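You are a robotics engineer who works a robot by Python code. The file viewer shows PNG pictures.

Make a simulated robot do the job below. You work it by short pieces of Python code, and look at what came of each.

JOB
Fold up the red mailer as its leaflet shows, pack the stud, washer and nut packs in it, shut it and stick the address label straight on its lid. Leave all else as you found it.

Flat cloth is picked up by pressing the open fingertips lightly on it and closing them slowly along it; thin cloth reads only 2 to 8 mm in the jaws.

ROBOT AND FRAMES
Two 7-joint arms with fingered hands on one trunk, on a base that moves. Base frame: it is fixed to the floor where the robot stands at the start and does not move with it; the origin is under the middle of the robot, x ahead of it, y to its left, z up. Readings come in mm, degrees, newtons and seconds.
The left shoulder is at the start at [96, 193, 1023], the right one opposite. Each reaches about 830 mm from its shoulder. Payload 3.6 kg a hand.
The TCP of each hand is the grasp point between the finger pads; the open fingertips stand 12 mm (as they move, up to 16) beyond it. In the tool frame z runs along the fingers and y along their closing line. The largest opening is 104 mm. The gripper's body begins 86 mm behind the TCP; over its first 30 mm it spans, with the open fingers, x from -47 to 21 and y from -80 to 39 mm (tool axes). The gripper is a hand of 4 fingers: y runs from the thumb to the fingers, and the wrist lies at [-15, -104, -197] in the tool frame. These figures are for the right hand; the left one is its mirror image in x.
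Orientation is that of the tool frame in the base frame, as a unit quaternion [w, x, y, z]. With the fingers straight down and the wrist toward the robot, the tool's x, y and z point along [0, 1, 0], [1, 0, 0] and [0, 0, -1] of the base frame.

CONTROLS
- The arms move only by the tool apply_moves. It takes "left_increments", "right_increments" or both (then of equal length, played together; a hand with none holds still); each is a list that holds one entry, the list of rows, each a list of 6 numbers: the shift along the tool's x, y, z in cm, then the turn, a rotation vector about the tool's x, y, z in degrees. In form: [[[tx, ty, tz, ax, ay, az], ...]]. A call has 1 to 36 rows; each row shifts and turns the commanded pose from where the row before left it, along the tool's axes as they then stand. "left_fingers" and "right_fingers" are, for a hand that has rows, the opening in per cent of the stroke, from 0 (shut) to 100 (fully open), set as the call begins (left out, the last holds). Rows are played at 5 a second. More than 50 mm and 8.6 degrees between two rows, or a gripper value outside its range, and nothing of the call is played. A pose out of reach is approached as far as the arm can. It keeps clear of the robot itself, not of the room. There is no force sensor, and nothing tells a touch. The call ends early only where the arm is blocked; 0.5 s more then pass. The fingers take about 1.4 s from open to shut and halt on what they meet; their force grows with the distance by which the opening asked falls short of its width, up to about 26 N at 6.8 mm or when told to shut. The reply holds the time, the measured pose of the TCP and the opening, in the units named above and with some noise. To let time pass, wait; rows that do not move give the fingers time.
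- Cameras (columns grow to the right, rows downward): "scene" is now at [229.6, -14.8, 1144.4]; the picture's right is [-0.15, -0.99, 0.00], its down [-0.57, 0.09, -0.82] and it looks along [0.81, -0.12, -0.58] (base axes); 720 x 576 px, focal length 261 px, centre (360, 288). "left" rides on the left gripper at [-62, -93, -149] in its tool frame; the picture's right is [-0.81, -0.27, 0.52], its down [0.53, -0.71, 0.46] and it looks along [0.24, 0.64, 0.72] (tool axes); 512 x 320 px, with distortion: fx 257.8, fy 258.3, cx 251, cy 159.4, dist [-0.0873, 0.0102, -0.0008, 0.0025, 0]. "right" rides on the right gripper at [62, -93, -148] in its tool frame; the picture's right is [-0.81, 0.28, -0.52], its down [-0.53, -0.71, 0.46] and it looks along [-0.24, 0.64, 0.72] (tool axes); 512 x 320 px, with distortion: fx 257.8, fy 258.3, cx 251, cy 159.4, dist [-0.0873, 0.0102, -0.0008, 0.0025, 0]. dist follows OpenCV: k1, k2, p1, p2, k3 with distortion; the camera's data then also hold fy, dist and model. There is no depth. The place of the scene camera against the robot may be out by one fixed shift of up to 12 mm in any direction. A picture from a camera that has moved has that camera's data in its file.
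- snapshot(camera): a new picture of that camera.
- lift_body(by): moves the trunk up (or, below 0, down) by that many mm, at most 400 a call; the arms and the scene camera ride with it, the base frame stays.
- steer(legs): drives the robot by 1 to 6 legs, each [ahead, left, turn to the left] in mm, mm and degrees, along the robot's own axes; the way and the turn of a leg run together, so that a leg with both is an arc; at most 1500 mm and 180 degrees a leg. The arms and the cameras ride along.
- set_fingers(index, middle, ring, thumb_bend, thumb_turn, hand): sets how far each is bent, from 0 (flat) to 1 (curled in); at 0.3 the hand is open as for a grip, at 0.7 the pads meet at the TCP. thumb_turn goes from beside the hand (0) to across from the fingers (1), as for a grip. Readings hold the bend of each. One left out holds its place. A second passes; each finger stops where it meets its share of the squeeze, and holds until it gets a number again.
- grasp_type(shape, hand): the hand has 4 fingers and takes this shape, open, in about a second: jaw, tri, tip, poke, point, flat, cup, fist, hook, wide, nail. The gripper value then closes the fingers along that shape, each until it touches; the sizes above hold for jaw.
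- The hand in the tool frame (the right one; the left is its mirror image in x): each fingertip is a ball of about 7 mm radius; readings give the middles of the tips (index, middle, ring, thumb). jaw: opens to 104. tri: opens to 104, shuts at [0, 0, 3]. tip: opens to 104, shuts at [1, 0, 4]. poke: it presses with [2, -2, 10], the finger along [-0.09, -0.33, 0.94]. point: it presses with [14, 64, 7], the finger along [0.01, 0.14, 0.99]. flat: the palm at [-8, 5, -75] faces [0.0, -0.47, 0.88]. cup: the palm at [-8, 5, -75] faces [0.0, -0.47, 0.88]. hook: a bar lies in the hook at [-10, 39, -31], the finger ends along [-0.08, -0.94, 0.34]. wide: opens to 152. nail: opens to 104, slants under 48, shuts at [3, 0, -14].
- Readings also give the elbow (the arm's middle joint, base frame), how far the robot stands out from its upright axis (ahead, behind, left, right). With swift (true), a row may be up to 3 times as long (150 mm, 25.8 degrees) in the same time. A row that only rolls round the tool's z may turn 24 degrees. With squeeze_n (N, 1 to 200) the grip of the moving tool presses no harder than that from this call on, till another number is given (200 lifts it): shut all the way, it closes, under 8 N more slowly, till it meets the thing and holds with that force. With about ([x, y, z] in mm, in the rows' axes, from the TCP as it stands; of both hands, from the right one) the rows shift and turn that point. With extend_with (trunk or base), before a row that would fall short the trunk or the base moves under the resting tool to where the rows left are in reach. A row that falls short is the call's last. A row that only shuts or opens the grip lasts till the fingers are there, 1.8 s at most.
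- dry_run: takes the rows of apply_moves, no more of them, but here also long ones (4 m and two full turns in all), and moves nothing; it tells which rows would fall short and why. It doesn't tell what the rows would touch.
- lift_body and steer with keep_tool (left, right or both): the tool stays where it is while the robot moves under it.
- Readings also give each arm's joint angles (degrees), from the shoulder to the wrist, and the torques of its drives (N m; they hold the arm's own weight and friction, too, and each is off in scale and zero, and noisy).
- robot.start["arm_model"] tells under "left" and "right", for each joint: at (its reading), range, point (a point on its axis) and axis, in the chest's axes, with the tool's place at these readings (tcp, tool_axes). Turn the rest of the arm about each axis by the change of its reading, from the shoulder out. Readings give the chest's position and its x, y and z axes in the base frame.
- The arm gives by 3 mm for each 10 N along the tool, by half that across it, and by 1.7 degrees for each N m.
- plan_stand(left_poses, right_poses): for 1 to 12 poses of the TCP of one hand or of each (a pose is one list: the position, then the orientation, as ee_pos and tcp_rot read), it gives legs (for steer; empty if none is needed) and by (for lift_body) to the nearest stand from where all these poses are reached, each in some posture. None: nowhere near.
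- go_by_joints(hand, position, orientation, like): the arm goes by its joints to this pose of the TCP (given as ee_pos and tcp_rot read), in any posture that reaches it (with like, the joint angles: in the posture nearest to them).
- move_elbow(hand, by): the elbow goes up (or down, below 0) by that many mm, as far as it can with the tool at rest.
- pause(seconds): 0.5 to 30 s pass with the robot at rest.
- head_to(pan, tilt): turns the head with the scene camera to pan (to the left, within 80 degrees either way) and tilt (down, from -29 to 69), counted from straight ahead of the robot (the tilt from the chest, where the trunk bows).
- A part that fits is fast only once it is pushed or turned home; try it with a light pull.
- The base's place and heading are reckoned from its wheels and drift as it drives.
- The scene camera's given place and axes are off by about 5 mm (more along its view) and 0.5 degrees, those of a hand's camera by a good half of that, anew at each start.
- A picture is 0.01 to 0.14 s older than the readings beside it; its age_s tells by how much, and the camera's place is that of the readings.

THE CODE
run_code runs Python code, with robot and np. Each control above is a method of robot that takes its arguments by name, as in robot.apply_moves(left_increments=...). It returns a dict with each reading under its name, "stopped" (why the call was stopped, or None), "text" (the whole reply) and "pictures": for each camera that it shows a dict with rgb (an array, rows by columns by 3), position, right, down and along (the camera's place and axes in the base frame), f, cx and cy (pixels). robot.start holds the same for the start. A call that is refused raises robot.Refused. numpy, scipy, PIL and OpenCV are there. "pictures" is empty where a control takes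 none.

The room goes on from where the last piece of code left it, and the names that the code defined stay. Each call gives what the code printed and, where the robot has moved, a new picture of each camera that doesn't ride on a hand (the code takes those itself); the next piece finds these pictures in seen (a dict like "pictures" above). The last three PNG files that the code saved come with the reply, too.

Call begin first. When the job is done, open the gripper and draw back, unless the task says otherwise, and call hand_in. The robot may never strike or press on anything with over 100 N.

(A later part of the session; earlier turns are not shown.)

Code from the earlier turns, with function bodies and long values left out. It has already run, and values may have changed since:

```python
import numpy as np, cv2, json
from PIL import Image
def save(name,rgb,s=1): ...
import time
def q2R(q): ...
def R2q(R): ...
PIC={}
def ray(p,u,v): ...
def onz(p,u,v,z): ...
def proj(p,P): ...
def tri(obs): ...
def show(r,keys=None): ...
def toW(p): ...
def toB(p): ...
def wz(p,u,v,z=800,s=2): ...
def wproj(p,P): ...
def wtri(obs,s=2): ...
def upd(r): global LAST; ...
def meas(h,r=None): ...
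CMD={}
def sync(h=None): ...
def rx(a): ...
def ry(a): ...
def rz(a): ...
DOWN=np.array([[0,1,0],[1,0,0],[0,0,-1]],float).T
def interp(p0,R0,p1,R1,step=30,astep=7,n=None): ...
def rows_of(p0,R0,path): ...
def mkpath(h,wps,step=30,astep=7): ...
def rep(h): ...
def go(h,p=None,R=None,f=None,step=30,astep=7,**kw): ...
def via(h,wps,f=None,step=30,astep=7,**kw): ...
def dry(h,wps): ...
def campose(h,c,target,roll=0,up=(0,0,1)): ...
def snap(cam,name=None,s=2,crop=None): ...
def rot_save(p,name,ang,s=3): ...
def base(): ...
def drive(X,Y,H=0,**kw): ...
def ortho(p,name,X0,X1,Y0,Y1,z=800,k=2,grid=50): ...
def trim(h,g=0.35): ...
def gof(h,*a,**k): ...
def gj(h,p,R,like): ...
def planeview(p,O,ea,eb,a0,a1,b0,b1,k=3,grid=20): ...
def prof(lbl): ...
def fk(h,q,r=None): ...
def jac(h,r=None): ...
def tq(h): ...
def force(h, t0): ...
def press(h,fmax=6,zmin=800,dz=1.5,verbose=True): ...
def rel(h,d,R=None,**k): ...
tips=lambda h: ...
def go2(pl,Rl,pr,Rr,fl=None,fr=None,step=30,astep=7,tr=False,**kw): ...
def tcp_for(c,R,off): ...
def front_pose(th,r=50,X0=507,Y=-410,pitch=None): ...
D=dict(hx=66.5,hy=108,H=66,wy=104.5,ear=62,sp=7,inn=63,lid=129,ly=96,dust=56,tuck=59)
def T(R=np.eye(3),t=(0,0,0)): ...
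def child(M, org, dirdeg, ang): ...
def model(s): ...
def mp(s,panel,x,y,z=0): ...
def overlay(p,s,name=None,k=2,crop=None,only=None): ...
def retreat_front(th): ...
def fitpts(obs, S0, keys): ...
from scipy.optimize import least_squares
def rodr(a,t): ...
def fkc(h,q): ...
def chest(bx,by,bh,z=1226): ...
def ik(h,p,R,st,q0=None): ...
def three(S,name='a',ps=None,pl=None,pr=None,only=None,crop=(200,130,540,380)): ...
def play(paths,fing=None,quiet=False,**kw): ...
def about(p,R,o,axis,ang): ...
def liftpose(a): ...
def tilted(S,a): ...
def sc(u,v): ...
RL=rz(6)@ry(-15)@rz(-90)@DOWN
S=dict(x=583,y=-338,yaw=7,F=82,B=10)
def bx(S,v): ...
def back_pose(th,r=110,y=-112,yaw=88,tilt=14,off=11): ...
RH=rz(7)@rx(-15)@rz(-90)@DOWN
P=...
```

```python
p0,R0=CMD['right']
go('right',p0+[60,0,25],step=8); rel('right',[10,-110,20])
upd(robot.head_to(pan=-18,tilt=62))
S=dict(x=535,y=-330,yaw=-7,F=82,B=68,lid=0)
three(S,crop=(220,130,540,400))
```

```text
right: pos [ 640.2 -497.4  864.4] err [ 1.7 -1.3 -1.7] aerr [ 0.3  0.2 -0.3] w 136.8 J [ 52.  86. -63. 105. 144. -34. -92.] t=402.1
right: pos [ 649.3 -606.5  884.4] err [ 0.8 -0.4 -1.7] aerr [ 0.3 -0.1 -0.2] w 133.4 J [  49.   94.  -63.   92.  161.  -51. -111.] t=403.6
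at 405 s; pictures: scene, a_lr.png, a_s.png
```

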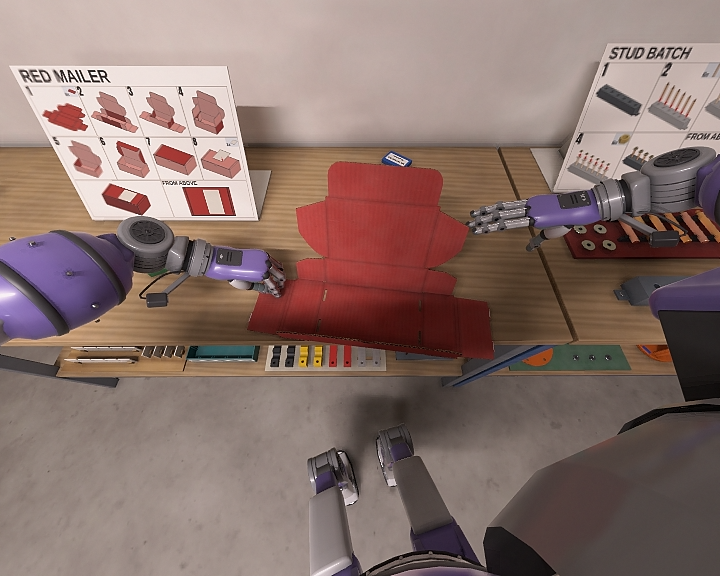

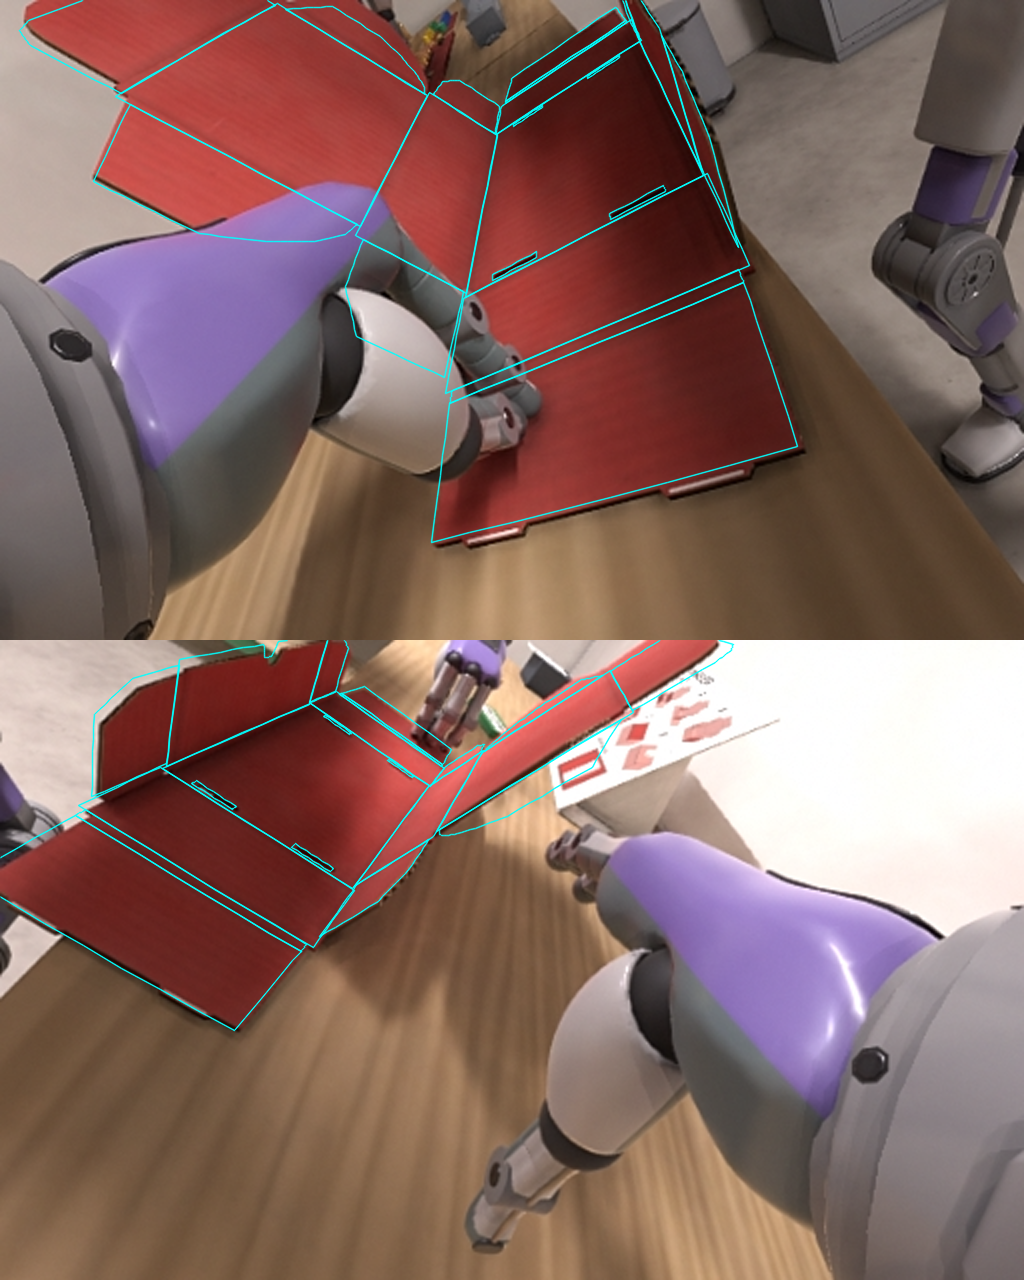

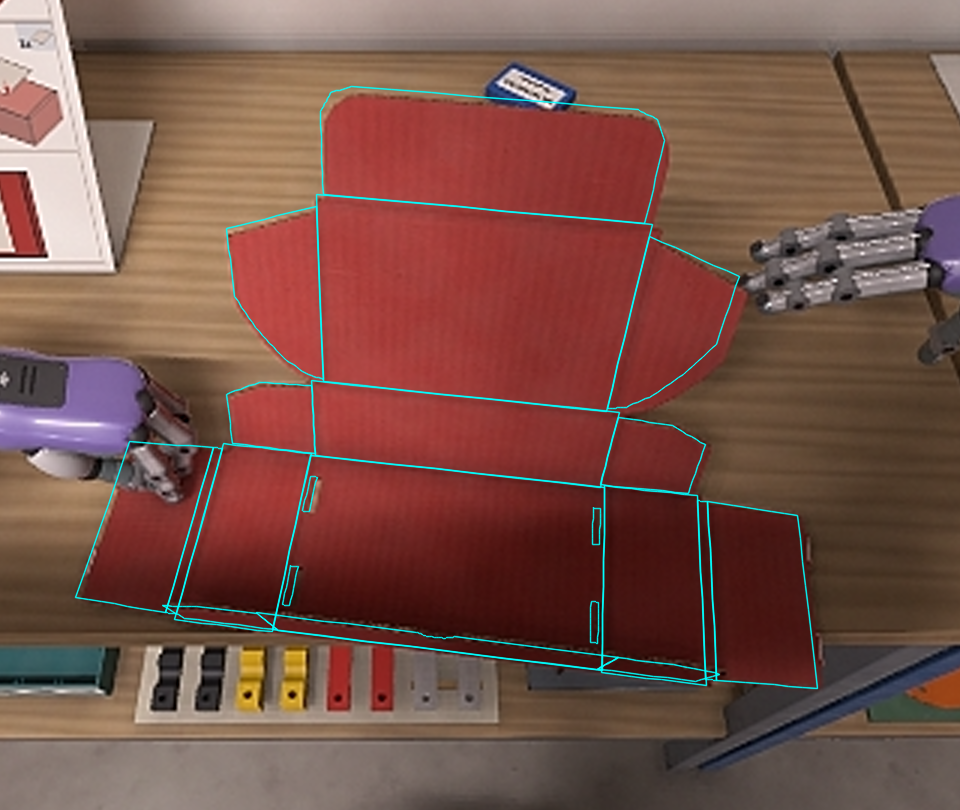

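```python
rel('left',[0,20,120]); rel('right',[0,-10,70])
upd(robot.grasp_type(shape='jaw',hand='right')); go('right',f=0,quiet=True)
drive(115,-345,5)
upd(robot.head_to(pan=-5,tilt=58))
gof('right',[470,-520,930],rz(30)@DOWN); gof('left',[470,-170,930],rz(-30)@DOWN)
three(S,crop=(220,130,540,400))
```

```text
left: pos [ 582.4 -101.7  926.9] err [1.7 2.7 1.3] aerr [ 0.1 -0.2  0.1] w 0.0 J [ 96.  51. -89.  93. 131. -58. -79.] t=406.1
right: pos [ 647.1 -616.7  954.4] err [-1.4 -0.5 -1.7] aerr [ 0.1  0.  -0.3] w 133.0 J [  52.  102.  -60.   96.  162.  -56. -105.] t=407.2
base [ 114.4 -336.9    4.9] None [543.0, 260.0, 482.0, 628.0]
PROBLEM None ['right hand out of reach, approached as far as the arm can: row 7 (row 7: joint 4 at its end (1 is at the shoulder); short by 18.0 mm and 3.0 degrees)'] ['right']
right: pos [ 472.2 -537.9  933.1] err [  2.2 -17.9   3.1] aerr [ 1.1 -0.9  3.3] w 0.0 J [-10. 137. -14. 144. 155.  28. -46.] t=417.5
Traceback (most recent call last):
  File "code63", line 6, in <module>
    gof('right',[470,-520,930],rz(30)@DOWN); gof('left',[470,-170,930],rz(-30)@DOWN)
    ~~~^^^^^^^^^^^^^^^^^^^^^^^^^^^^^^^^^^^^
  File "code15", line 6, in gof
    ok=go(h,*a,**k)
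  File "code5", line 60, in go
    return play({h:mkpath(h,[(p,R)],step,astep)},{h:f},**kw)
  File "code48", line 21, in play
    raise RuntimeError('move fell short')
RuntimeError: move fell short
at 417 s; pictures: scene
```

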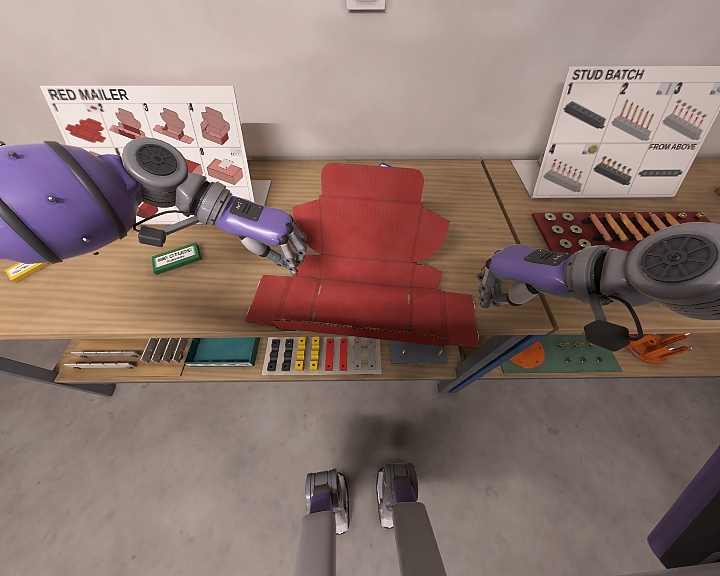

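```python
gof('right',[560,-580,1020],rz(30)@DOWN)
gj('right',[560,-580,1020],rz(30)@DOWN,[80,60,-55,118,70,-70,15])
gof('left',[540,-130,1000],rz(-30)@DOWN)
three(S,crop=(220,130,540,400))
```

```text
right: pos [ 560.6 -579.6 1019.8] err [ 0.6  0.4 -0.2] aerr [ 0.1  0.2 -0.1] w 0.0 J [  5. 141. -12. 128. 151.  -1. -30.] t=419.0
None
right: pos [ 560.6 -580.8 1020. ] err [ 0.6 -0.8  0. ] aerr [-0.   0.2 -0.2] w 0.0 J [ 57.  86. -32. 128.  78. -58.  18.] t=421.2
left: pos [ 541.1 -130.3 1000.8] err [ 1.1 -0.3  0.8] aerr [-0.3 -0.2 -0. ] w 0.0 J [ 119.   69. -102.  129.   68.  -51.   33.] t=423.6
at 424 s; pictures: scene, a_lr.png, a_s.png
```

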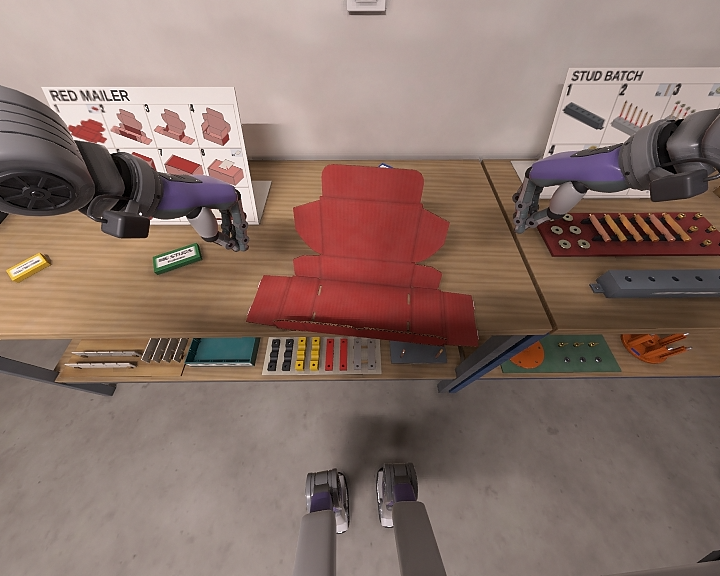

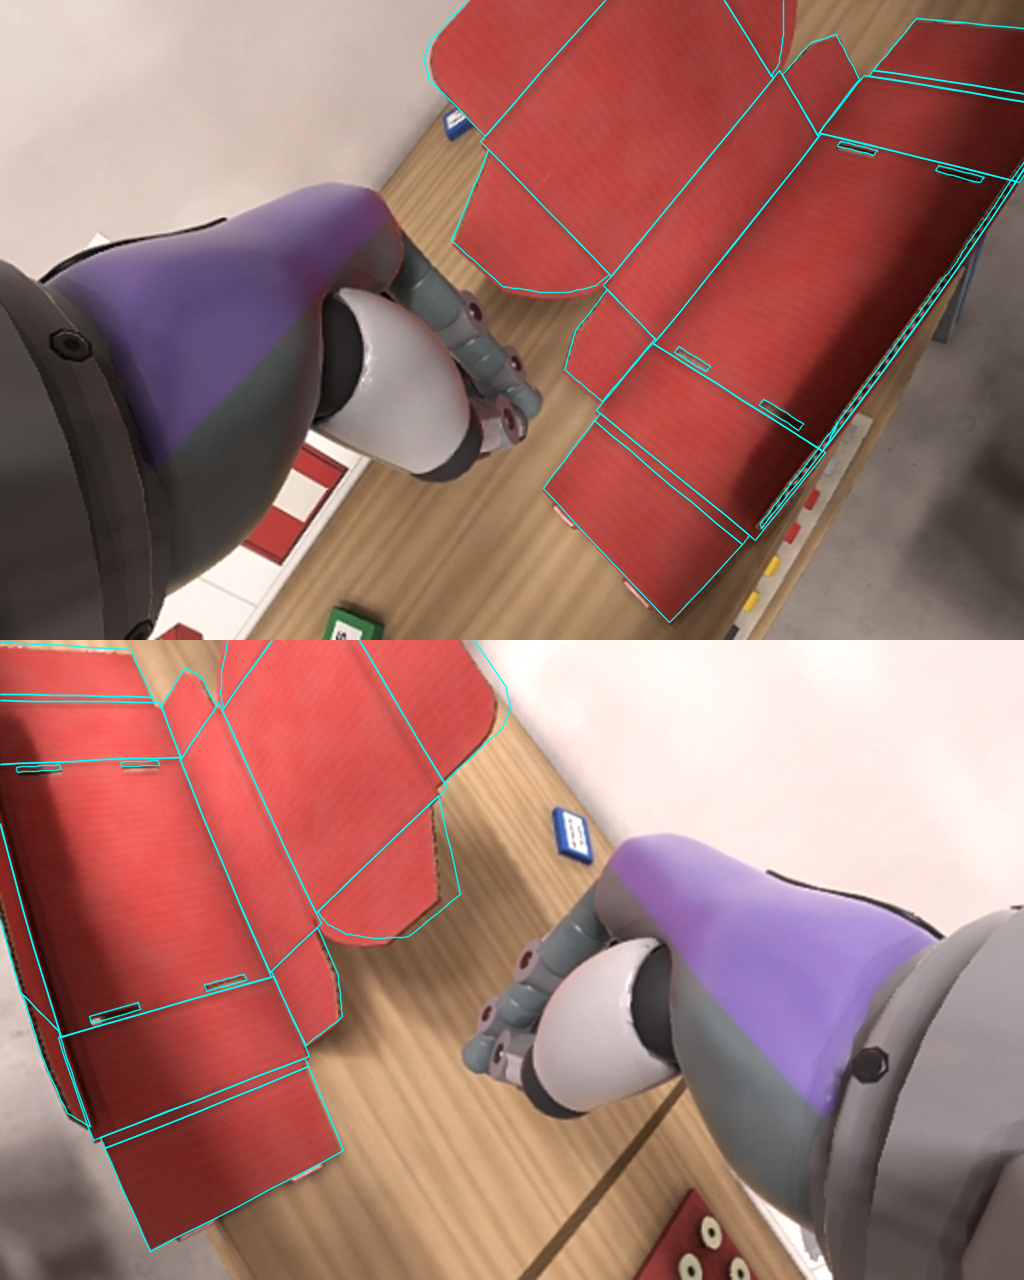

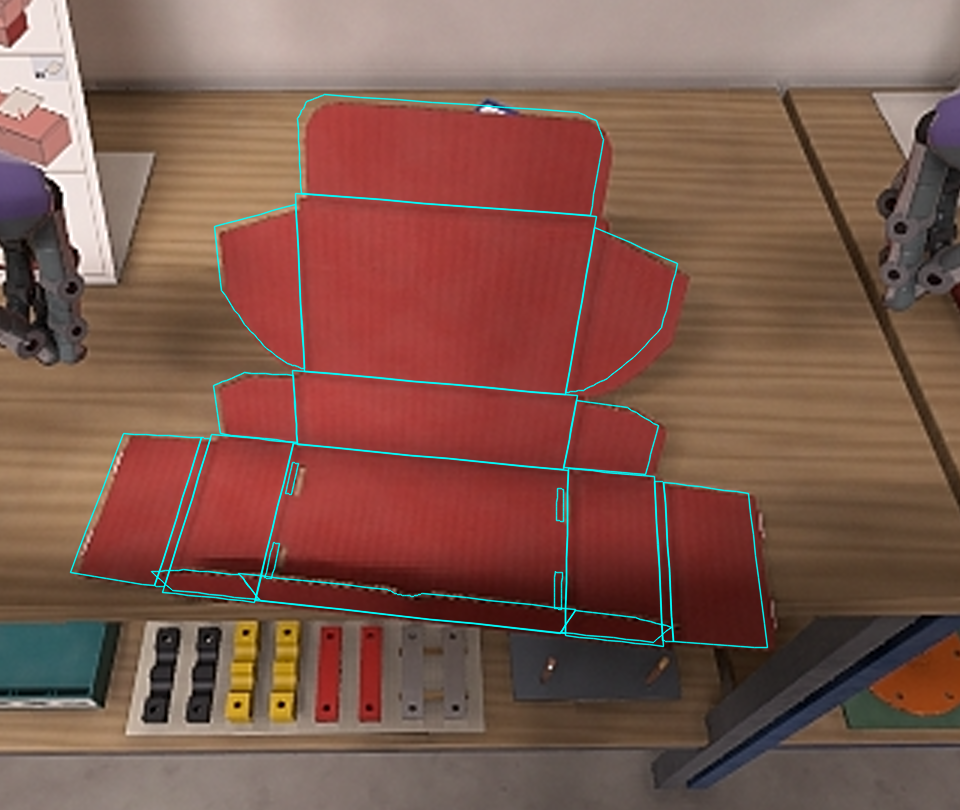

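```python
gj('left',[540,-130,1000],rz(-30)@DOWN,[62,75,-38,125,75,-60,18])
Rr=rz(30)@ry(-35)@DOWN; Rl=rz(-30)@ry(-35)@DOWN
print(dry('right',[([420,-440,900],Rr),([420,-425,822],Rr),([505,-425,822],Rr)]).split('\n')[0]); print(dry('left',[([440,-240,900],Rl),([440,-250,822],Rl),([505,-250,822],Rl)]).split('\n')[0])
for h,p,R in [('right',[420,-440,900],Rr),('right',[420,-425,822],Rr),('left',[440,-250,822],Rl)]: print(ik(h,p,R,base()))
```

```text
None
left: pos [ 539.2 -130.1  999.7] err [-0.8 -0.1 -0.3] aerr [ 0.   0.3 -0.2] w 0.0 J [ 75.  65. -50. 129.  66. -69.  24.] t=425.5
right hand would fall short: row 1, 2, 3 (row 1: joint 4 at its end (1 is at the shoulder); short by 152.0 mm and 23.0 degrees; another posture of the arm reaches the last pose; with extend_with the robot looks for a place from which the rows are in reach)
left hand would fall short: row 1 (row 1: joint 4 at its end (1 is at the shoulder); short by 96.0 mm and 19.0 degrees; another posture of the arm reaches the last pose; with extend_with the robot looks for a place from which the rows are in reach)
(array([ 37.,  75., -87., 142., -69., -54., 106.]), 19.8)
(array([ 12.,  62., -62., 131., -71., -44., 101.]), 0.0)
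(array([ 42.,  58., -86., 128., -60., -43.,  98.]), 0.0)
at 426 s; pictures: scene
```

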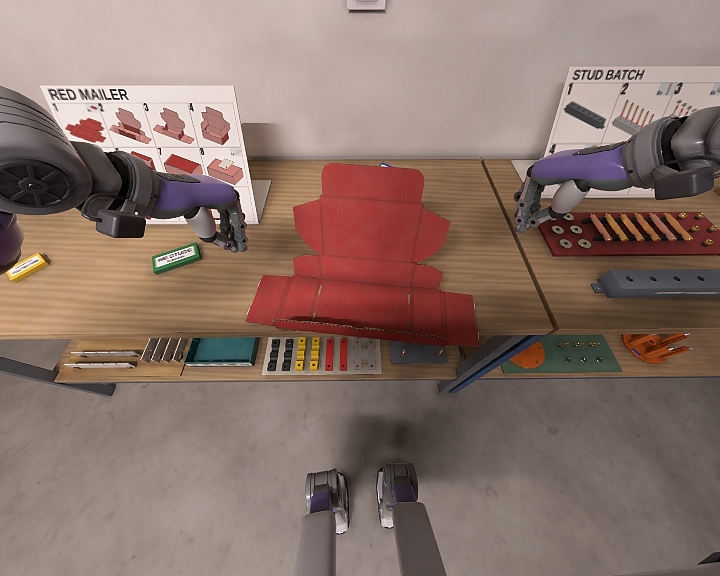

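```python
drive(5,-340,0)
go2([430,-220,920],Rl,[410,-450,920],Rr,tr=True)
go2([440,-250,822],Rl,[420,-425,822],Rr,tr=True)
go2([450,-250,822],Rl,[450,-425,822],Rr,step=5)
go2([505,-250,822],Rl,[505,-425,822],Rr,step=5)
go2([470,-240,830],Rl,[470,-435,830],Rr,step=10)
upd(robot.head_to(pan=0,tilt=52))
go2([480,-170,960],rz(-30)@ry(-10)@DOWN,[480,-510,960],rz(30)@ry(-10)@DOWN,tr=True)
S=dict(x=585,y=-334,yaw=0,F=82,B=68,lid=-2,DR=15)
three(S,crop=(220,130,500,360))
```

```text
base [   0.1 -330.    -0.4] None [498.0, 260.0, 539.0, 571.0]
left: pos [ 429.8 -220.7  921.5] err [-0.2 -0.7  1.5] aerr [ 0.1 -0.2 -0.2] w 0.0 J [ 27.  61. -40. 135. -13. -32.  62.] t=429.3
right: pos [ 409.6 -451.2  918.8] err [-0.4 -1.2 -1.2] aerr [-0.4  0.1  0.2] w 0.0 J [ 22.  62. -38. 137. -15. -31.  63.] t=429.3
left: pos [ 441.6 -251.5  823.5] err [ 1.6 -1.5  1.5] aerr [ 0.2 -0.3  0.1] w 0.0 J [ 22.  45. -42. 117. -27. -22.  61.] t=430.5
right: pos [ 418.9 -425.6  822.6] err [-1.1 -0.6  0.6] aerr [ 0.2 -0.   0.1] w 0.0 J [ 18.  46. -40. 119. -28. -20.  62.] t=430.5
left: pos [ 447.5 -250.6  822.4] err [-2.5 -0.6  0.4] aerr [ 0.1 -0.3 -0.1] w 0.0 J [ 24.  44. -43. 116. -26. -21.  61.] t=432.4
right: pos [ 449.4 -426.   823.4] err [-0.6 -1.   1.4] aerr [ 0.2 -0.  -0.1] w 0.0 J [ 25.  46. -43. 115. -23. -20.  60.] t=432.4
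left: pos [ 502.6 -250.4  820.6] err [-2.4 -0.4 -1.4] aerr [ 0.1 -0.3 -0.1] w 0.0 J [ 35.  42. -47. 107. -19. -19.  59.] t=435.0
right: pos [ 504.7 -422.4  821.7] err [-0.3  2.6 -0.3] aerr [0.2 0.  0.1] w 0.0 J [ 37.  43. -48. 106. -16. -17.  58.] t=435.0
left: pos [ 468.7 -241.4  829.3] err [-1.3 -1.4 -0.7] aerr [ 0.2 -0.3  0.1] w 0.0 J [ 28.  46. -45. 114. -23. -21.  63.] t=436.2
right: pos [ 469.4 -432.6  830.2] err [-0.6  2.4  0.2] aerr [ 0.2 -0.   0.1] w 0.0 J [ 30.  47. -46. 113. -20. -19.  61.] t=436.2
left: pos [ 477.6 -170.1  957.6] err [-2.4 -0.1 -2.4] aerr [ 0.1  0.2 -0.1] w 0.0 J [ 73.  67. -61. 127.  48. -51.  35.] t=439.0
right: pos [ 476.9 -510.8  958.8] err [-3.1 -0.8 -1.2] aerr [-0.  -0.   0.3] w 0.0 J [ 76.  68. -64. 126.  51. -48.  32.] t=439.0
at 439 s; pictures: scene, a_lr.png, a_s.png
```

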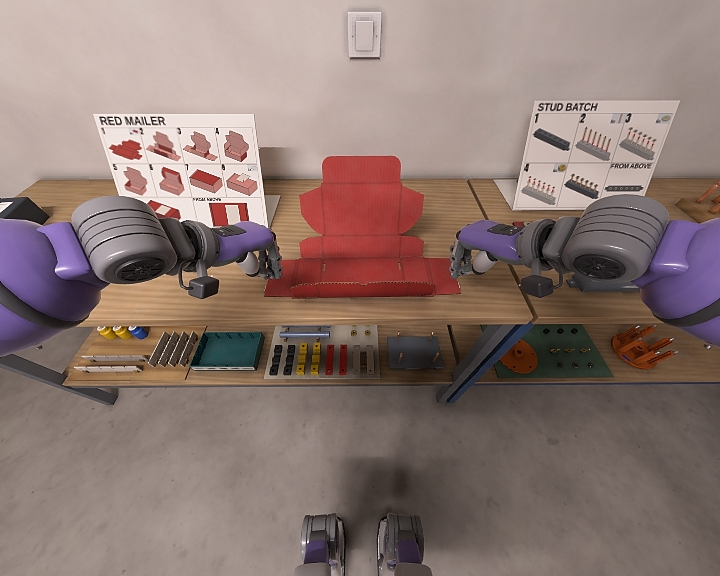

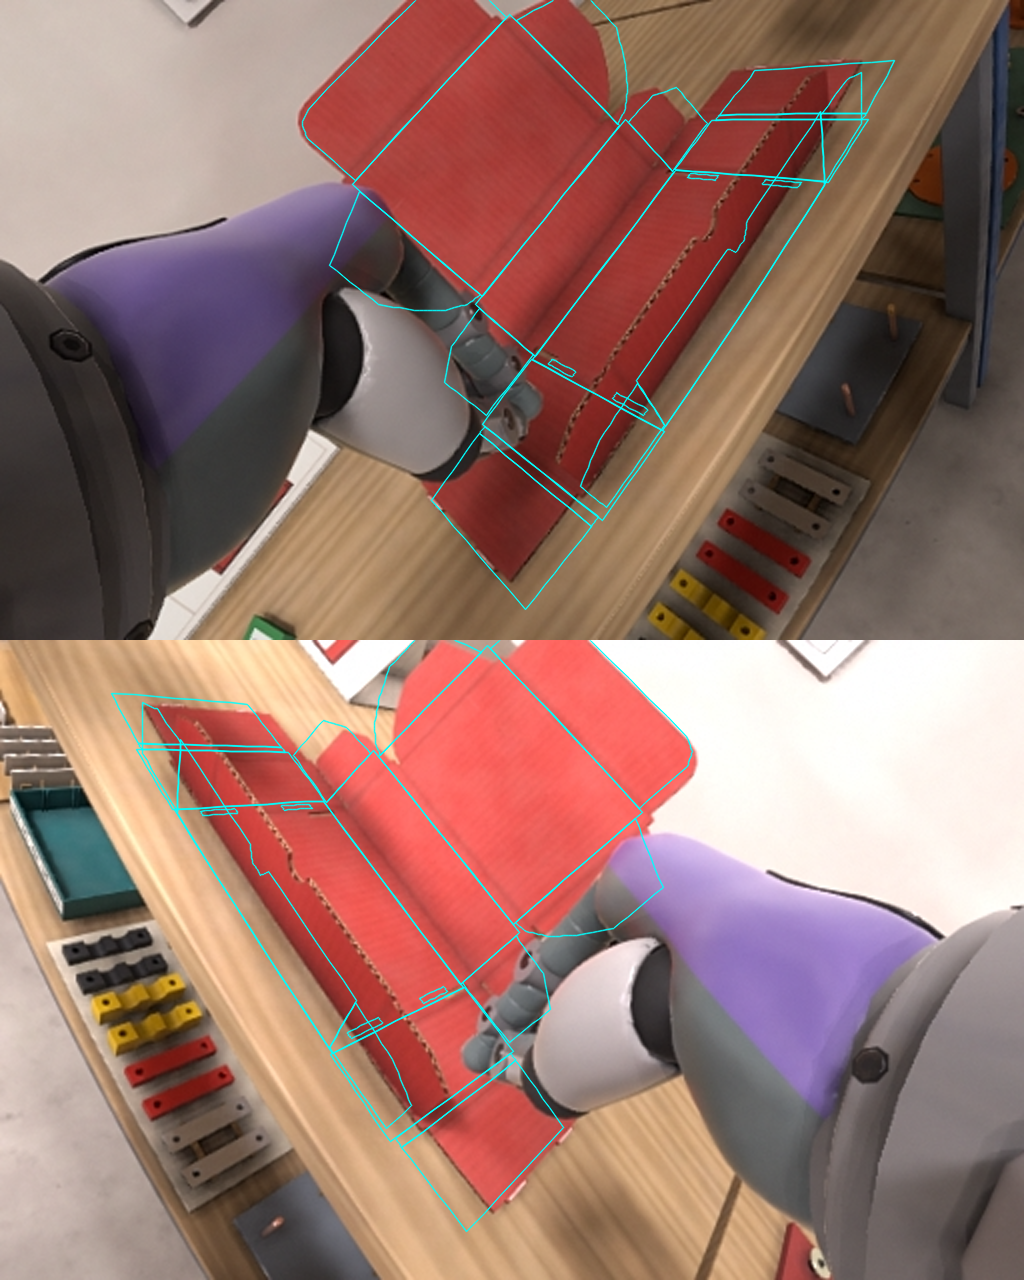

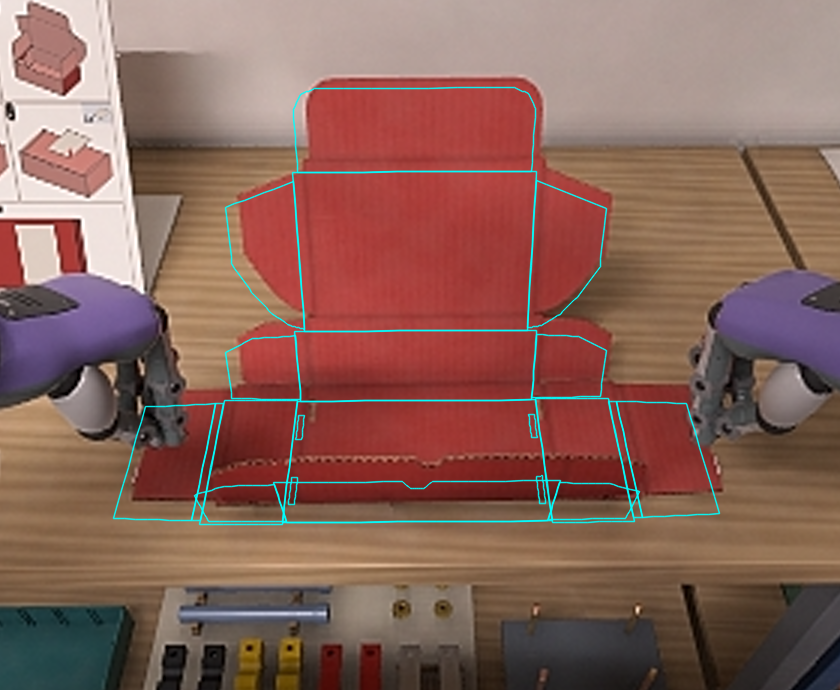

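```python
from scipy.ndimage import distance_transform_edt, map_coordinates
from matplotlib.path import Path as MPath
```

```text
Traceback (most recent call last):
  File "code67", line 3, in <module>
    from matplotlib.path import Path as MPath
ModuleNotFoundError: No module named 'matplotlib'
at 439 s; pictures: none, as the robot has not moved
```

```python
from scipy.ndimage import distance_transform_edt, map_coordinates
def sdf(p):
    if 'sdf' not in p:
        im=cv2.resize(cv2.GaussianBlur(p['rgb'].astype(np.float32),(0,0),0.5),None,fx=2,fy=2,interpolation=cv2.INTER_CUBIC)
        m=(im[...,0]-np.maximum(im[...,1],im[...,2]))/(im[...,0]+4)>0.44
        m&=np.abs(im[...,1]-im[...,2])<0.16*im[...,0]+4
        p['sdf']=(np.where(m,-distance_transform_edt(m)+0.5,distance_transform_edt(~m)-0.5)/2).astype(np.float32)
    return p['sdf']
def free_edges(n,poly):
    L=len(poly); out=[]
    for i in range(L):
        a,b=np.array(poly[i],float),np.array(poly[(i+1)%L],float)
        if n=='floor': continue
        if not n.startswith('slot'):
            if a[0]==0 and b[0]==0: continue
            if n in('B','lid'): continue
            if n=='F' and a[1]==b[1] and abs(a[1])>100: continue
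            if n in('L','R','L1','R1') and a[0]==b[0]: continue
        k=max(1,int(np.linalg.norm(b-a)/5)); out+=[(i,(j+0.5)/k) for j in range(k)]
    return out
def inpoly(pts,poly):
    x,y=pts[:,0],pts[:,1]; c=np.zeros(len(pts),bool); P=np.array(poly,float)
    for i in range(len(P)):
        a,b=P[i],P[i-1]
        if a[1]!=b[1]: c^=((a[1]>y)!=(b[1]>y))&(x<(b[0]-a[0])*(y-a[1])/(b[1]-a[1])+a[0])
    return c
SOFF=np.array([0,4.,0])
def campos(p): return toW(p['position'])+(SOFF if 'dist' not in p else 0)
def cproj(p,P): return wproj(p,P-(SOFF if 'dist' not in p else 0))
def samples(M,sel,c):
    out=[]
    for n,(idx,fr) in sel.items():
        Tm,poly=M[n]; P=np.array(poly,float); xy=P[idx]+(P[(idx+1)%len(P)]-P[idx])*fr[:,None]
        z=0 if (c-Tm[:3,3])@Tm[:3,2]>0 else -3
        out.append(xy@Tm[:3,:2].T+Tm[:3,3]+z*Tm[:3,2])
    return np.concatenate(out) if out else np.zeros((0,3))
def visible(s,p,skip=()):
    M=model(s); c=campos(p); sel={}; H,Wd=p['rgb'].shape[:2]
    for n,(Tm,poly) in M.items():
        fe=free_edges(n,poly)
        if not fe or n in skip: continue
        idx=np.array([f[0] for f in fe]); fr=np.array([f[1] for f in fe]); P=samples(M,{n:(idx,fr)},c)
        d=P-c; ok=(d@toW(p['along']))>0.5*np.linalg.norm(d,axis=1); uv=cproj(p,P); ok&=(uv[:,0]>2)&(uv[:,0]<Wd-3)&(uv[:,1]>2)&(uv[:,1]<H-3)
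        for m,(T2,po) in M.items():
            if m==n or m.startswith('slot'): continue
            nz=T2[:3,2]; den=d@nz; t=((T2[:3,3]-1.5*nz-c)@nz)/np.where(abs(den)<1e-6,1e-6,den)
            hit=(t>0)&((1-t)*np.linalg.norm(d,axis=1)>5); Q=(c+d*t[:,None]-T2[:3,3])@T2[:3,:2]
            ok&=~(hit&inpoly(Q,po))
        if ok.any(): sel[n]=(idx[ok],fr[ok])
    return sel
def autofit(S0,keys,pics,scales=(6,3,1.5),skip=(),quiet=False):
    s=dict(S0)
    for sc_ in scales:
        sels=[visible(s,p,skip) for p in pics]; x0=np.array([s.get(k,802.5 if k=='z' else 0) for k in keys],float)
        def res(v):
            t=dict(s); t.update(zip(keys,v)); M=model(t); out=[]
            for p,sel in zip(pics,sels):
                c=campos(p); P=samples(M,sel,c)
                if not len(P): continue
                uv=cproj(p,P); d=map_coordinates(sdf(p),[uv[:,1]*2-0.5,uv[:,0]*2-0.5],order=1,mode='nearest')
                out.append(d*np.clip(((P-c)@toW(p['along']))/p['f'],0.5,1.2))
            return np.r_[np.concatenate(out),0.05*(v-x0)]
        r=least_squares(res,x0,loss='arctan',f_scale=sc_,x_scale=1.0,diff_step=None,jac=lambda v:np.stack([(res(v+0.3*e)-res(v-0.3*e))/0.6 for e in np.eye(len(v))],1),max_nfev=15)
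        s.update({k:round(float(v),1) for k,v in zip(keys,r.x)})
    if not quiet: print({k:s[k] for k in keys},'inliers',int((abs(r.fun)<1.5).sum()),'/',len(r.fun))
    return s
def allp(): return [PIC['ps'],PIC['pl'],PIC['pr']]
def shoot():
    PIC['ps'],PIC['pl'],PIC['pr']=snap('scene'),snap('left'),snap('right'); return allp()
def view(S,name='a',crop=(220,130,500,360),only=None,k=1.5):
    ps=dict(PIC['ps']); ps['position']=ps['position']+toB(SOFF)
    if S is None: S=dict(x=0,y=0); only=['none']
    a=overlay(PIC['pl'],S,only=only); b=overlay(PIC['pr'],S,only=only); c=overlay(ps,S,k=4,crop=list(crop),only=only)
    lr=cv2.resize(np.vstack([a,b]),None,fx=k/2,fy=k/2,interpolation=cv2.INTER_AREA)
    f=min(lr.shape[0]/c.shape[0],800/c.shape[1]); c=cv2.resize(c,None,fx=f,fy=f,interpolation=cv2.INTER_AREA)
    pad=np.zeros((lr.shape[0],c.shape[1],3),np.uint8); pad[:c.shape[0]]=c[:lr.shape[0]]
    Image.fromarray(np.hstack([lr,pad])).save(name+'.png')
t=time.time()
S=autofit(dict(S,x=603,y=-339),['x','y','yaw','F','B','lid','DR','T'],allp()); print(time.time()-t)
for p in allp(): autofit(S,['x','y','yaw'],[p])
view(S)
```

```text
{'x': 606.9, 'y': -338.2, 'yaw': 0.4, 'F': 86.0, 'B': 66.8, 'lid': 1.0, 'DR': 10.2, 'T': -17.0} inliers 833 / 1381
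4.857614994049072
{'x': 604.8, 'y': -339.3, 'yaw': 0.5} inliers 341 / 473
{'x': 607.8, 'y': -337.2, 'yaw': 0.5} inliers 282 / 456
{'x': 607.0, 'y': -339.8, 'yaw': 0.4} inliers 241 / 454
at 439 s; pictures: a.png
```

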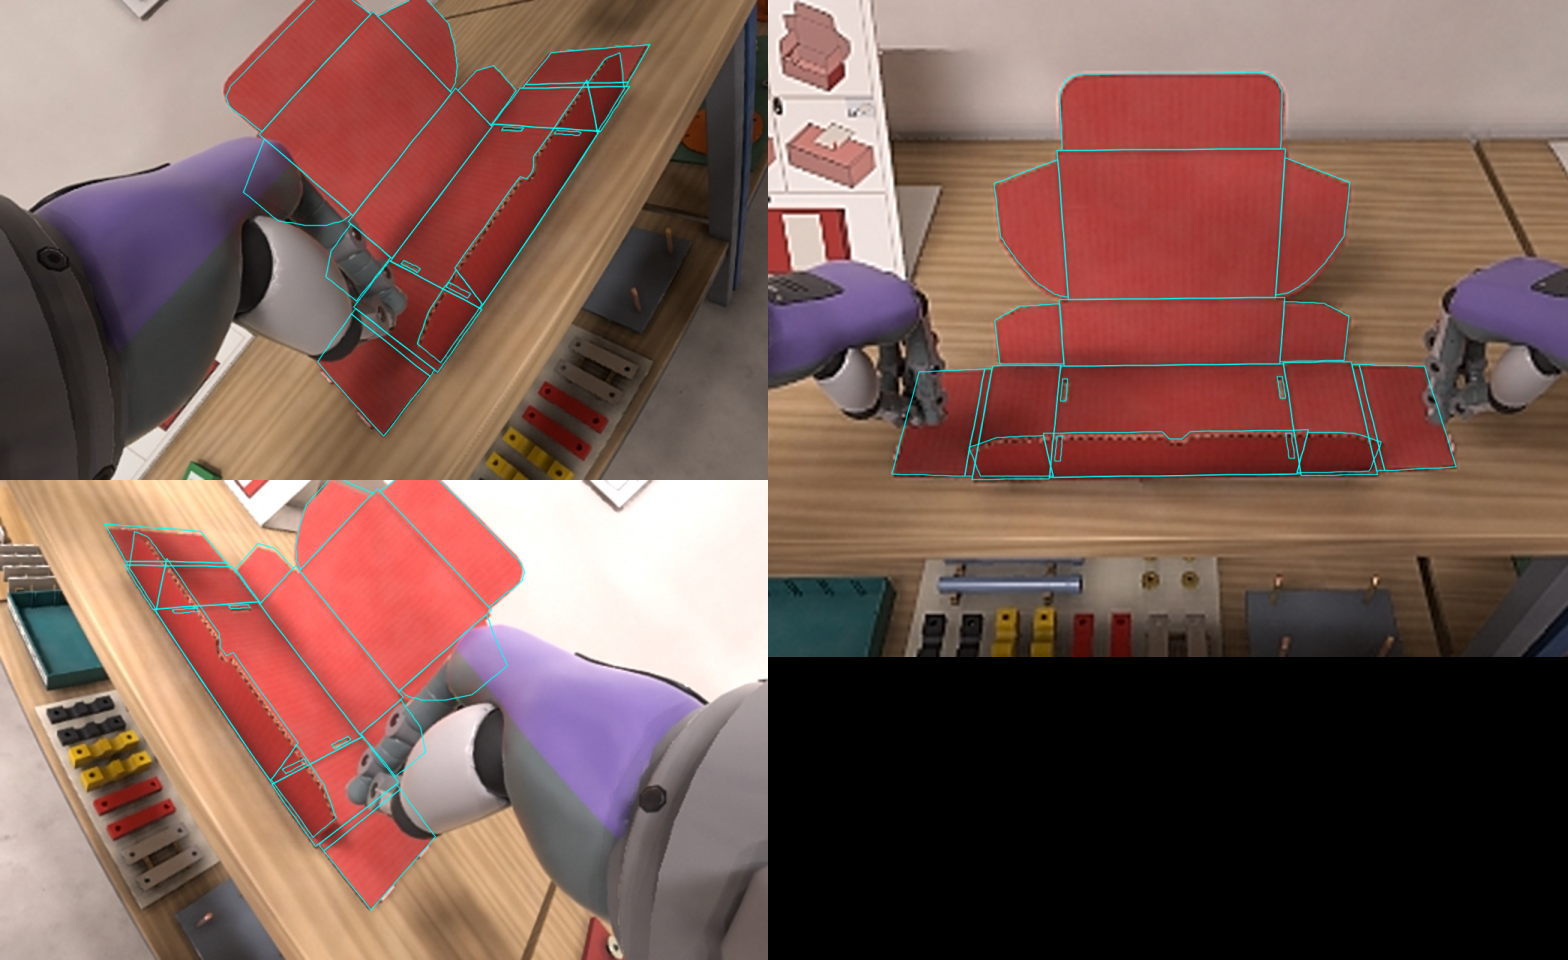

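```python
D['tuck']=57
S.update(T=0,F=85)
IT=np.array([11.6,93.4,-21.1])
def bp(a): return back_pose(a,np.interp(a,[60,100,138],[125,135,140]),np.interp(a,[60,85],[-85,-70]),yaw=S['yaw']+np.interp(a,[60,100,138],[86,86,78]),tilt=np.interp(a,[60,100,138],[20,20,15]))
for st in [(130,-345,8),(160,-345,12),(180,-345,15)]:
    print(st,[ik('right',*bp(a),st) for a in (60,100,138)],ik('left',bx(S,[0,208,12]),DOWN,st))
```

```text
(130, -345, 8) [(array([  85.,   30.,  -58.,   21.,  123.,  -81., -104.]), 0.0), (array([ 71.,  55., -58.,  76., 127., -62., -83.]), 0.0), (array([ 62.,  72., -66., 105., 121., -37., -71.]), 0.0)] (array([ 64.,  46., -66., 108.,  25., -63.,  56.]), 0.0)
(160, -345, 12) [(array([ 74.,  49., -58.,  52., 129., -70., -95.]), 0.0), (array([ 66.,  67., -61.,  88., 134., -53., -85.]), 0.0), (array([ 59.,  83., -71., 114., 130., -28., -78.]), 0.0)] (array([ 63.,  45., -67., 112.,  23., -65.,  56.]), 0.0)
(180, -345, 15) [(array([ 69.,  58., -59.,  64., 135., -64., -94.]), 0.0), (array([ 64.,  75., -64.,  95., 140., -47., -90.]), 0.0), (array([ 58.,  89., -75., 119., 140., -22., -88.]), 0.0)] (array([ 62.,  43., -68., 114.,  22., -66.,  55.]), 0.0)
at 439 s; pictures: none, as the robot has not moved
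```

```python
go2([480,-130,980],rz(-15)@DOWN,[470,-660,1000],rz(55)@ry(-15)@DOWN,tr=True)
upd(robot.grasp_type(shape='wide',hand='right')); upd(robot.set_fingers(index=0.03,middle=0.06,ring=0.03,thumb_bend=0.4,hand='right'))
drive(165,-350,12)
upd(robot.head_to(pan=-10,tilt=58))
gof('left',bx(S,[0,212,110]),DOWN,f=82)
p,R=bp(52); gof('right',p+[0,-110,20],R)
S=autofit(S,['x','y','yaw','F','B','lid','DR'],shoot()); view(S,crop=(220,130,540,400))
```

```text
left: pos [ 479.7 -130.9  980. ] err [-0.3 -0.9  0. ] aerr [0.1 0.  0. ] w 0.0 J [ 81.  66. -60. 125.  54. -69.  44.] t=440.7
right: pos [ 469.3 -659.9  999.7] err [-0.7  0.1 -0.3] aerr [ 0.1 -0.2 -0.3] w 0.0 J [ 74.  84. -57.  99. 128. -49. -60.] t=440.7
base [ 162.7 -333.4   12. ] None [558.0, 260.0, 538.0, 583.0]
left: pos [ 602.7 -124.1  911.5] err [-2.7  2.1 -1. ] aerr [ 0.1  0.2 -0.3] w 85.0 J [ 75.  48. -67. 123.  34. -77.  58.] t=447.5
PROBLEM None ['right hand out of reach, approached as far as the arm can: row 6 (row 6: the arm is stretched; short by 8.0 mm and 1.0 degrees)'] []
right: pos [ 763.1 -610.4  870.4] err [-3.1  2.8  7.9] aerr [ 0.1 -0.3 -0.8] w 133.6 J [  84.   43.  -57.   14.  127.  -94. -114.] t=449.3
Traceback (most recent call last):
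  File "code70", line 7, in <module>
    p,R=bp(52); gof('right',p+[0,-110,20],R)
                ~~~^^^^^^^^^^^^^^^^^^^^^^^^^
  File "code15", line 6, in gof
    ok=go(h,*a,**k)
  File "code5", line 60, in go
    return play({h:mkpath(h,[(p,R)],step,astep)},{h:f},**kw)
  File "code48", line 21, in play
    raise RuntimeError('move fell short')
RuntimeError: move fell short
at 449 s; pictures: scene
```

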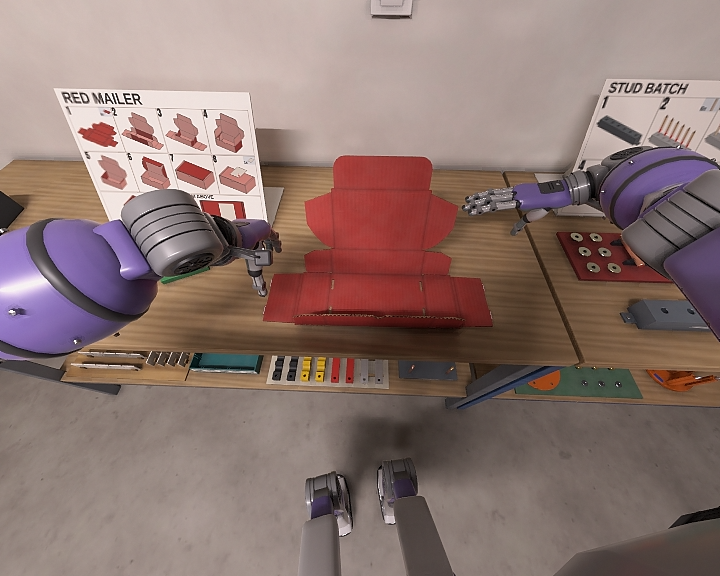

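```python
S=autofit(S,['x','y','yaw','F','B','lid','DR'],shoot())
gof('left',bx(S,[0,208,35]),rz(S['yaw'])@DOWN); gof('left',bx(S,[0,208,16])); press('left',22,798,2)
IT=np.array(LAST['right_fingertips'][0]); print(IT)
p,R=bp(55); go('right',p+[0,-70,8],R,step=15); go('right',p,R,step=10)
play({'right':[bp(a) for a in np.linspace(58,112,19)]})
S=autofit(dict(S,B=108,lid=8,DR=20),['x','y','yaw','B','lid','DR'],shoot()); view(S,crop=(220,130,540,400))
```

```text
{'x': 606.5, 'y': -335.7, 'yaw': 0.4, 'F': 88.0, 'B': 62.6, 'lid': 5.0, 'DR': 13.6} inliers 613 / 1082
left: pos [ 604.4 -129.2  836.9] err [-0.7 -1.5 -0.6] aerr [ 0.1  0.2 -0.3] w 85.1 J [ 68.  45. -72. 116.  24. -69.  60.] t=450.4
left: pos [ 606.5 -129.3  818. ] err [ 1.4 -1.6 -0.5] aerr [ 0.1  0.1 -0.2] w 85.1 J [ 67.  44. -72. 114.  23. -66.  60.] t=451.1
left press [(816.3, 817.4, 0.0), (814.3, 814.9, -1.7), (812.3, 814.5, -6.1), (810.3, 813.8, -7.8), (808.3, 813.7, -12.7), (806.3, 813.5, -16.9), (804.3, 814.0, -19.1), (802.3, 814.5, -28.0)] [[-6.4, 49.8, 3.8], [10.4, 47.9, 4.5], [26.9, 50.0, -0.4], [-0.1, -51.9, 3.1]]
[ 10.3  93.1 -21.6]
right: pos [ 758.5 -570.3  853.9] err [-1.1 -0.  -0.5] aerr [-0.5 -0.2 -0.1] w 133.8 J [  77.   49.  -58.   35.  132.  -82. -105.] t=457.6
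right: pos [ 759.6 -499.2  845.9] err [ 0.   1.  -0.5] aerr [-0.5  0.2 -0.2] w 133.4 J [ 74.  47. -58.  48. 129. -72. -97.] t=459.7
right: pos [ 633.7 -484.6  883.6] err [-0.3  3.1  0.3] aerr [ 0.  -0.   0.1] w 135.6 J [ 58.  74. -57.  99. 132. -46. -82.] t=464.8
{'x': 607.2, 'y': -335.7, 'yaw': 0.4, 'B': 112.3, 'lid': 4.1, 'DR': 9.2} inliers 654 / 1072
at 465 s; pictures: scene, a.png
```

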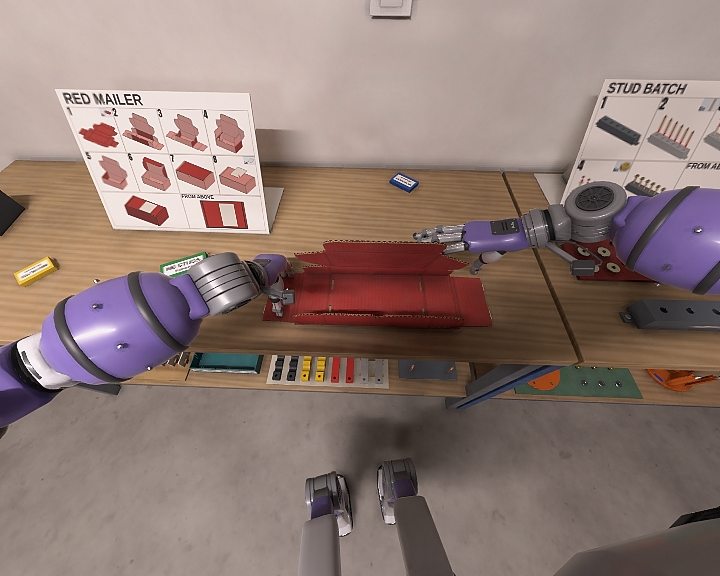

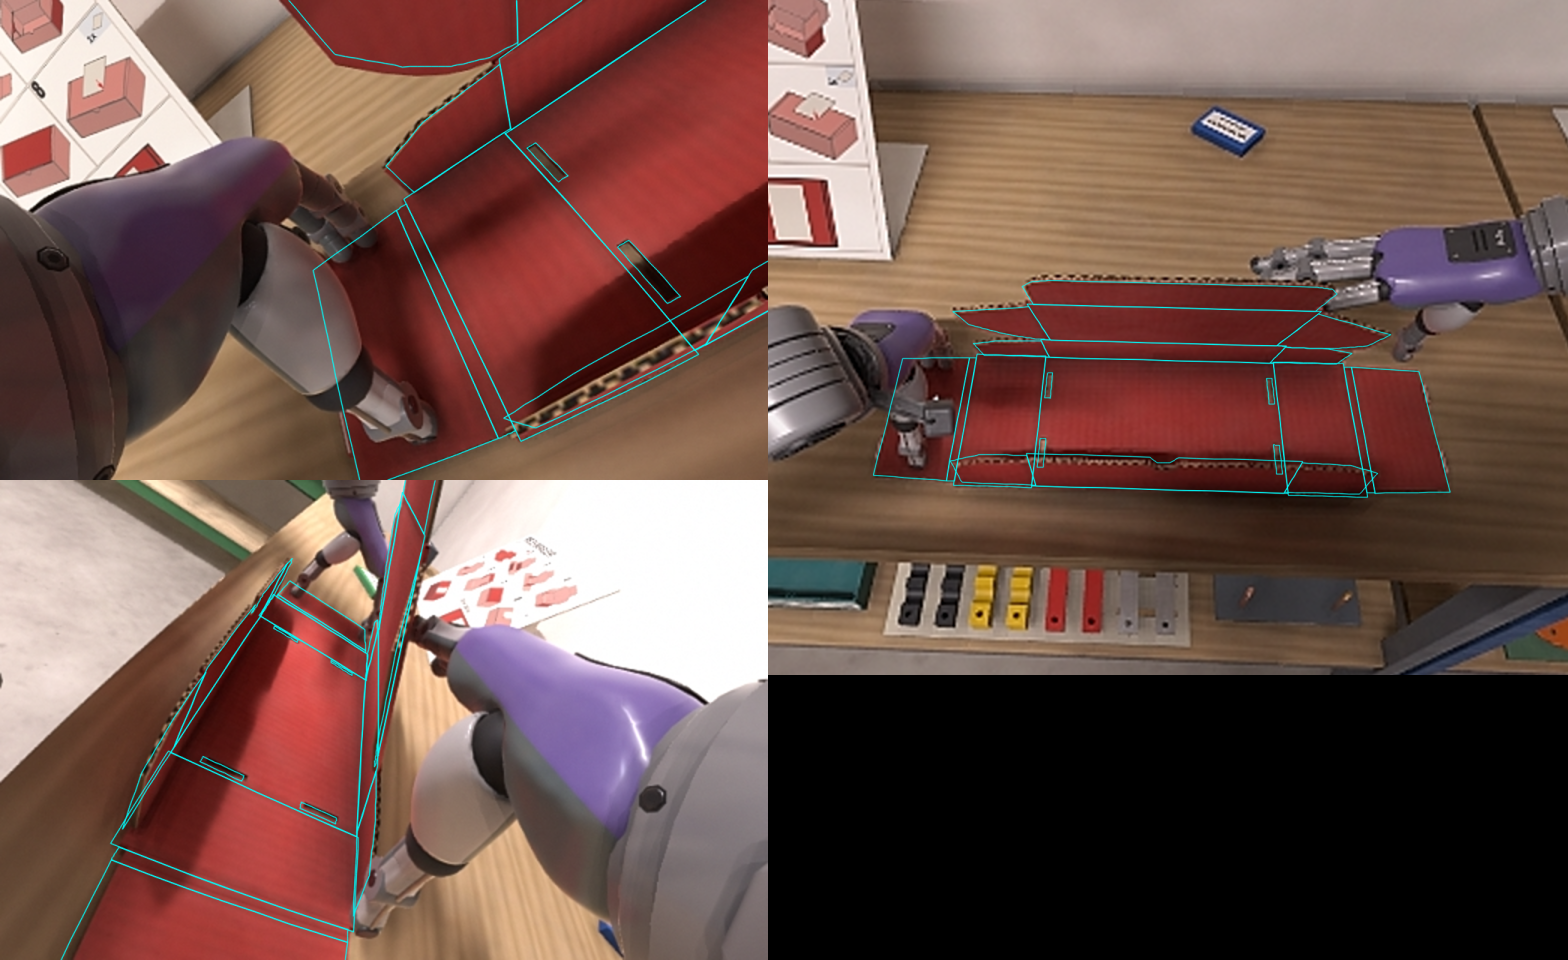

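```python
play({'right':[bp(a) for a in np.linspace(115,137,9)]})
S=autofit(dict(S,B=135),['x','y','yaw','B','lid','DR'],shoot())
play({'right':[bp(a) for a in np.linspace(133,72,16)]})
S=autofit(dict(S,B=92,lid=2),['x','y','yaw','B','lid','DR','F'],shoot()); view(S,crop=(220,130,540,400))
```

```text
right: pos [ 574.4 -486.9  859.2] err [ 1.6  3.6 -1.6] aerr [-0.1  0.  -0.2] w 140.2 J [ 49.  83. -60. 114. 130. -29. -79.] t=467.1
{'x': 607.3, 'y': -336.2, 'yaw': 0.5, 'B': 135.1, 'lid': 4.2, 'DR': 12.6} inliers 549 / 950
right: pos [ 732.4 -490.6  867. ] err [ 2.6  3.  -1.7] aerr [-0.3  0.4 -0.1] w 133.2 J [ 71.  56. -58.  66. 131. -65. -90.] t=470.8
{'x': 608.2, 'y': -335.7, 'yaw': 0.6, 'B': 91.8, 'lid': 0.9, 'DR': 11.4, 'F': 87.3} inliers 570 / 926
at 471 s; pictures: scene, a.png
```

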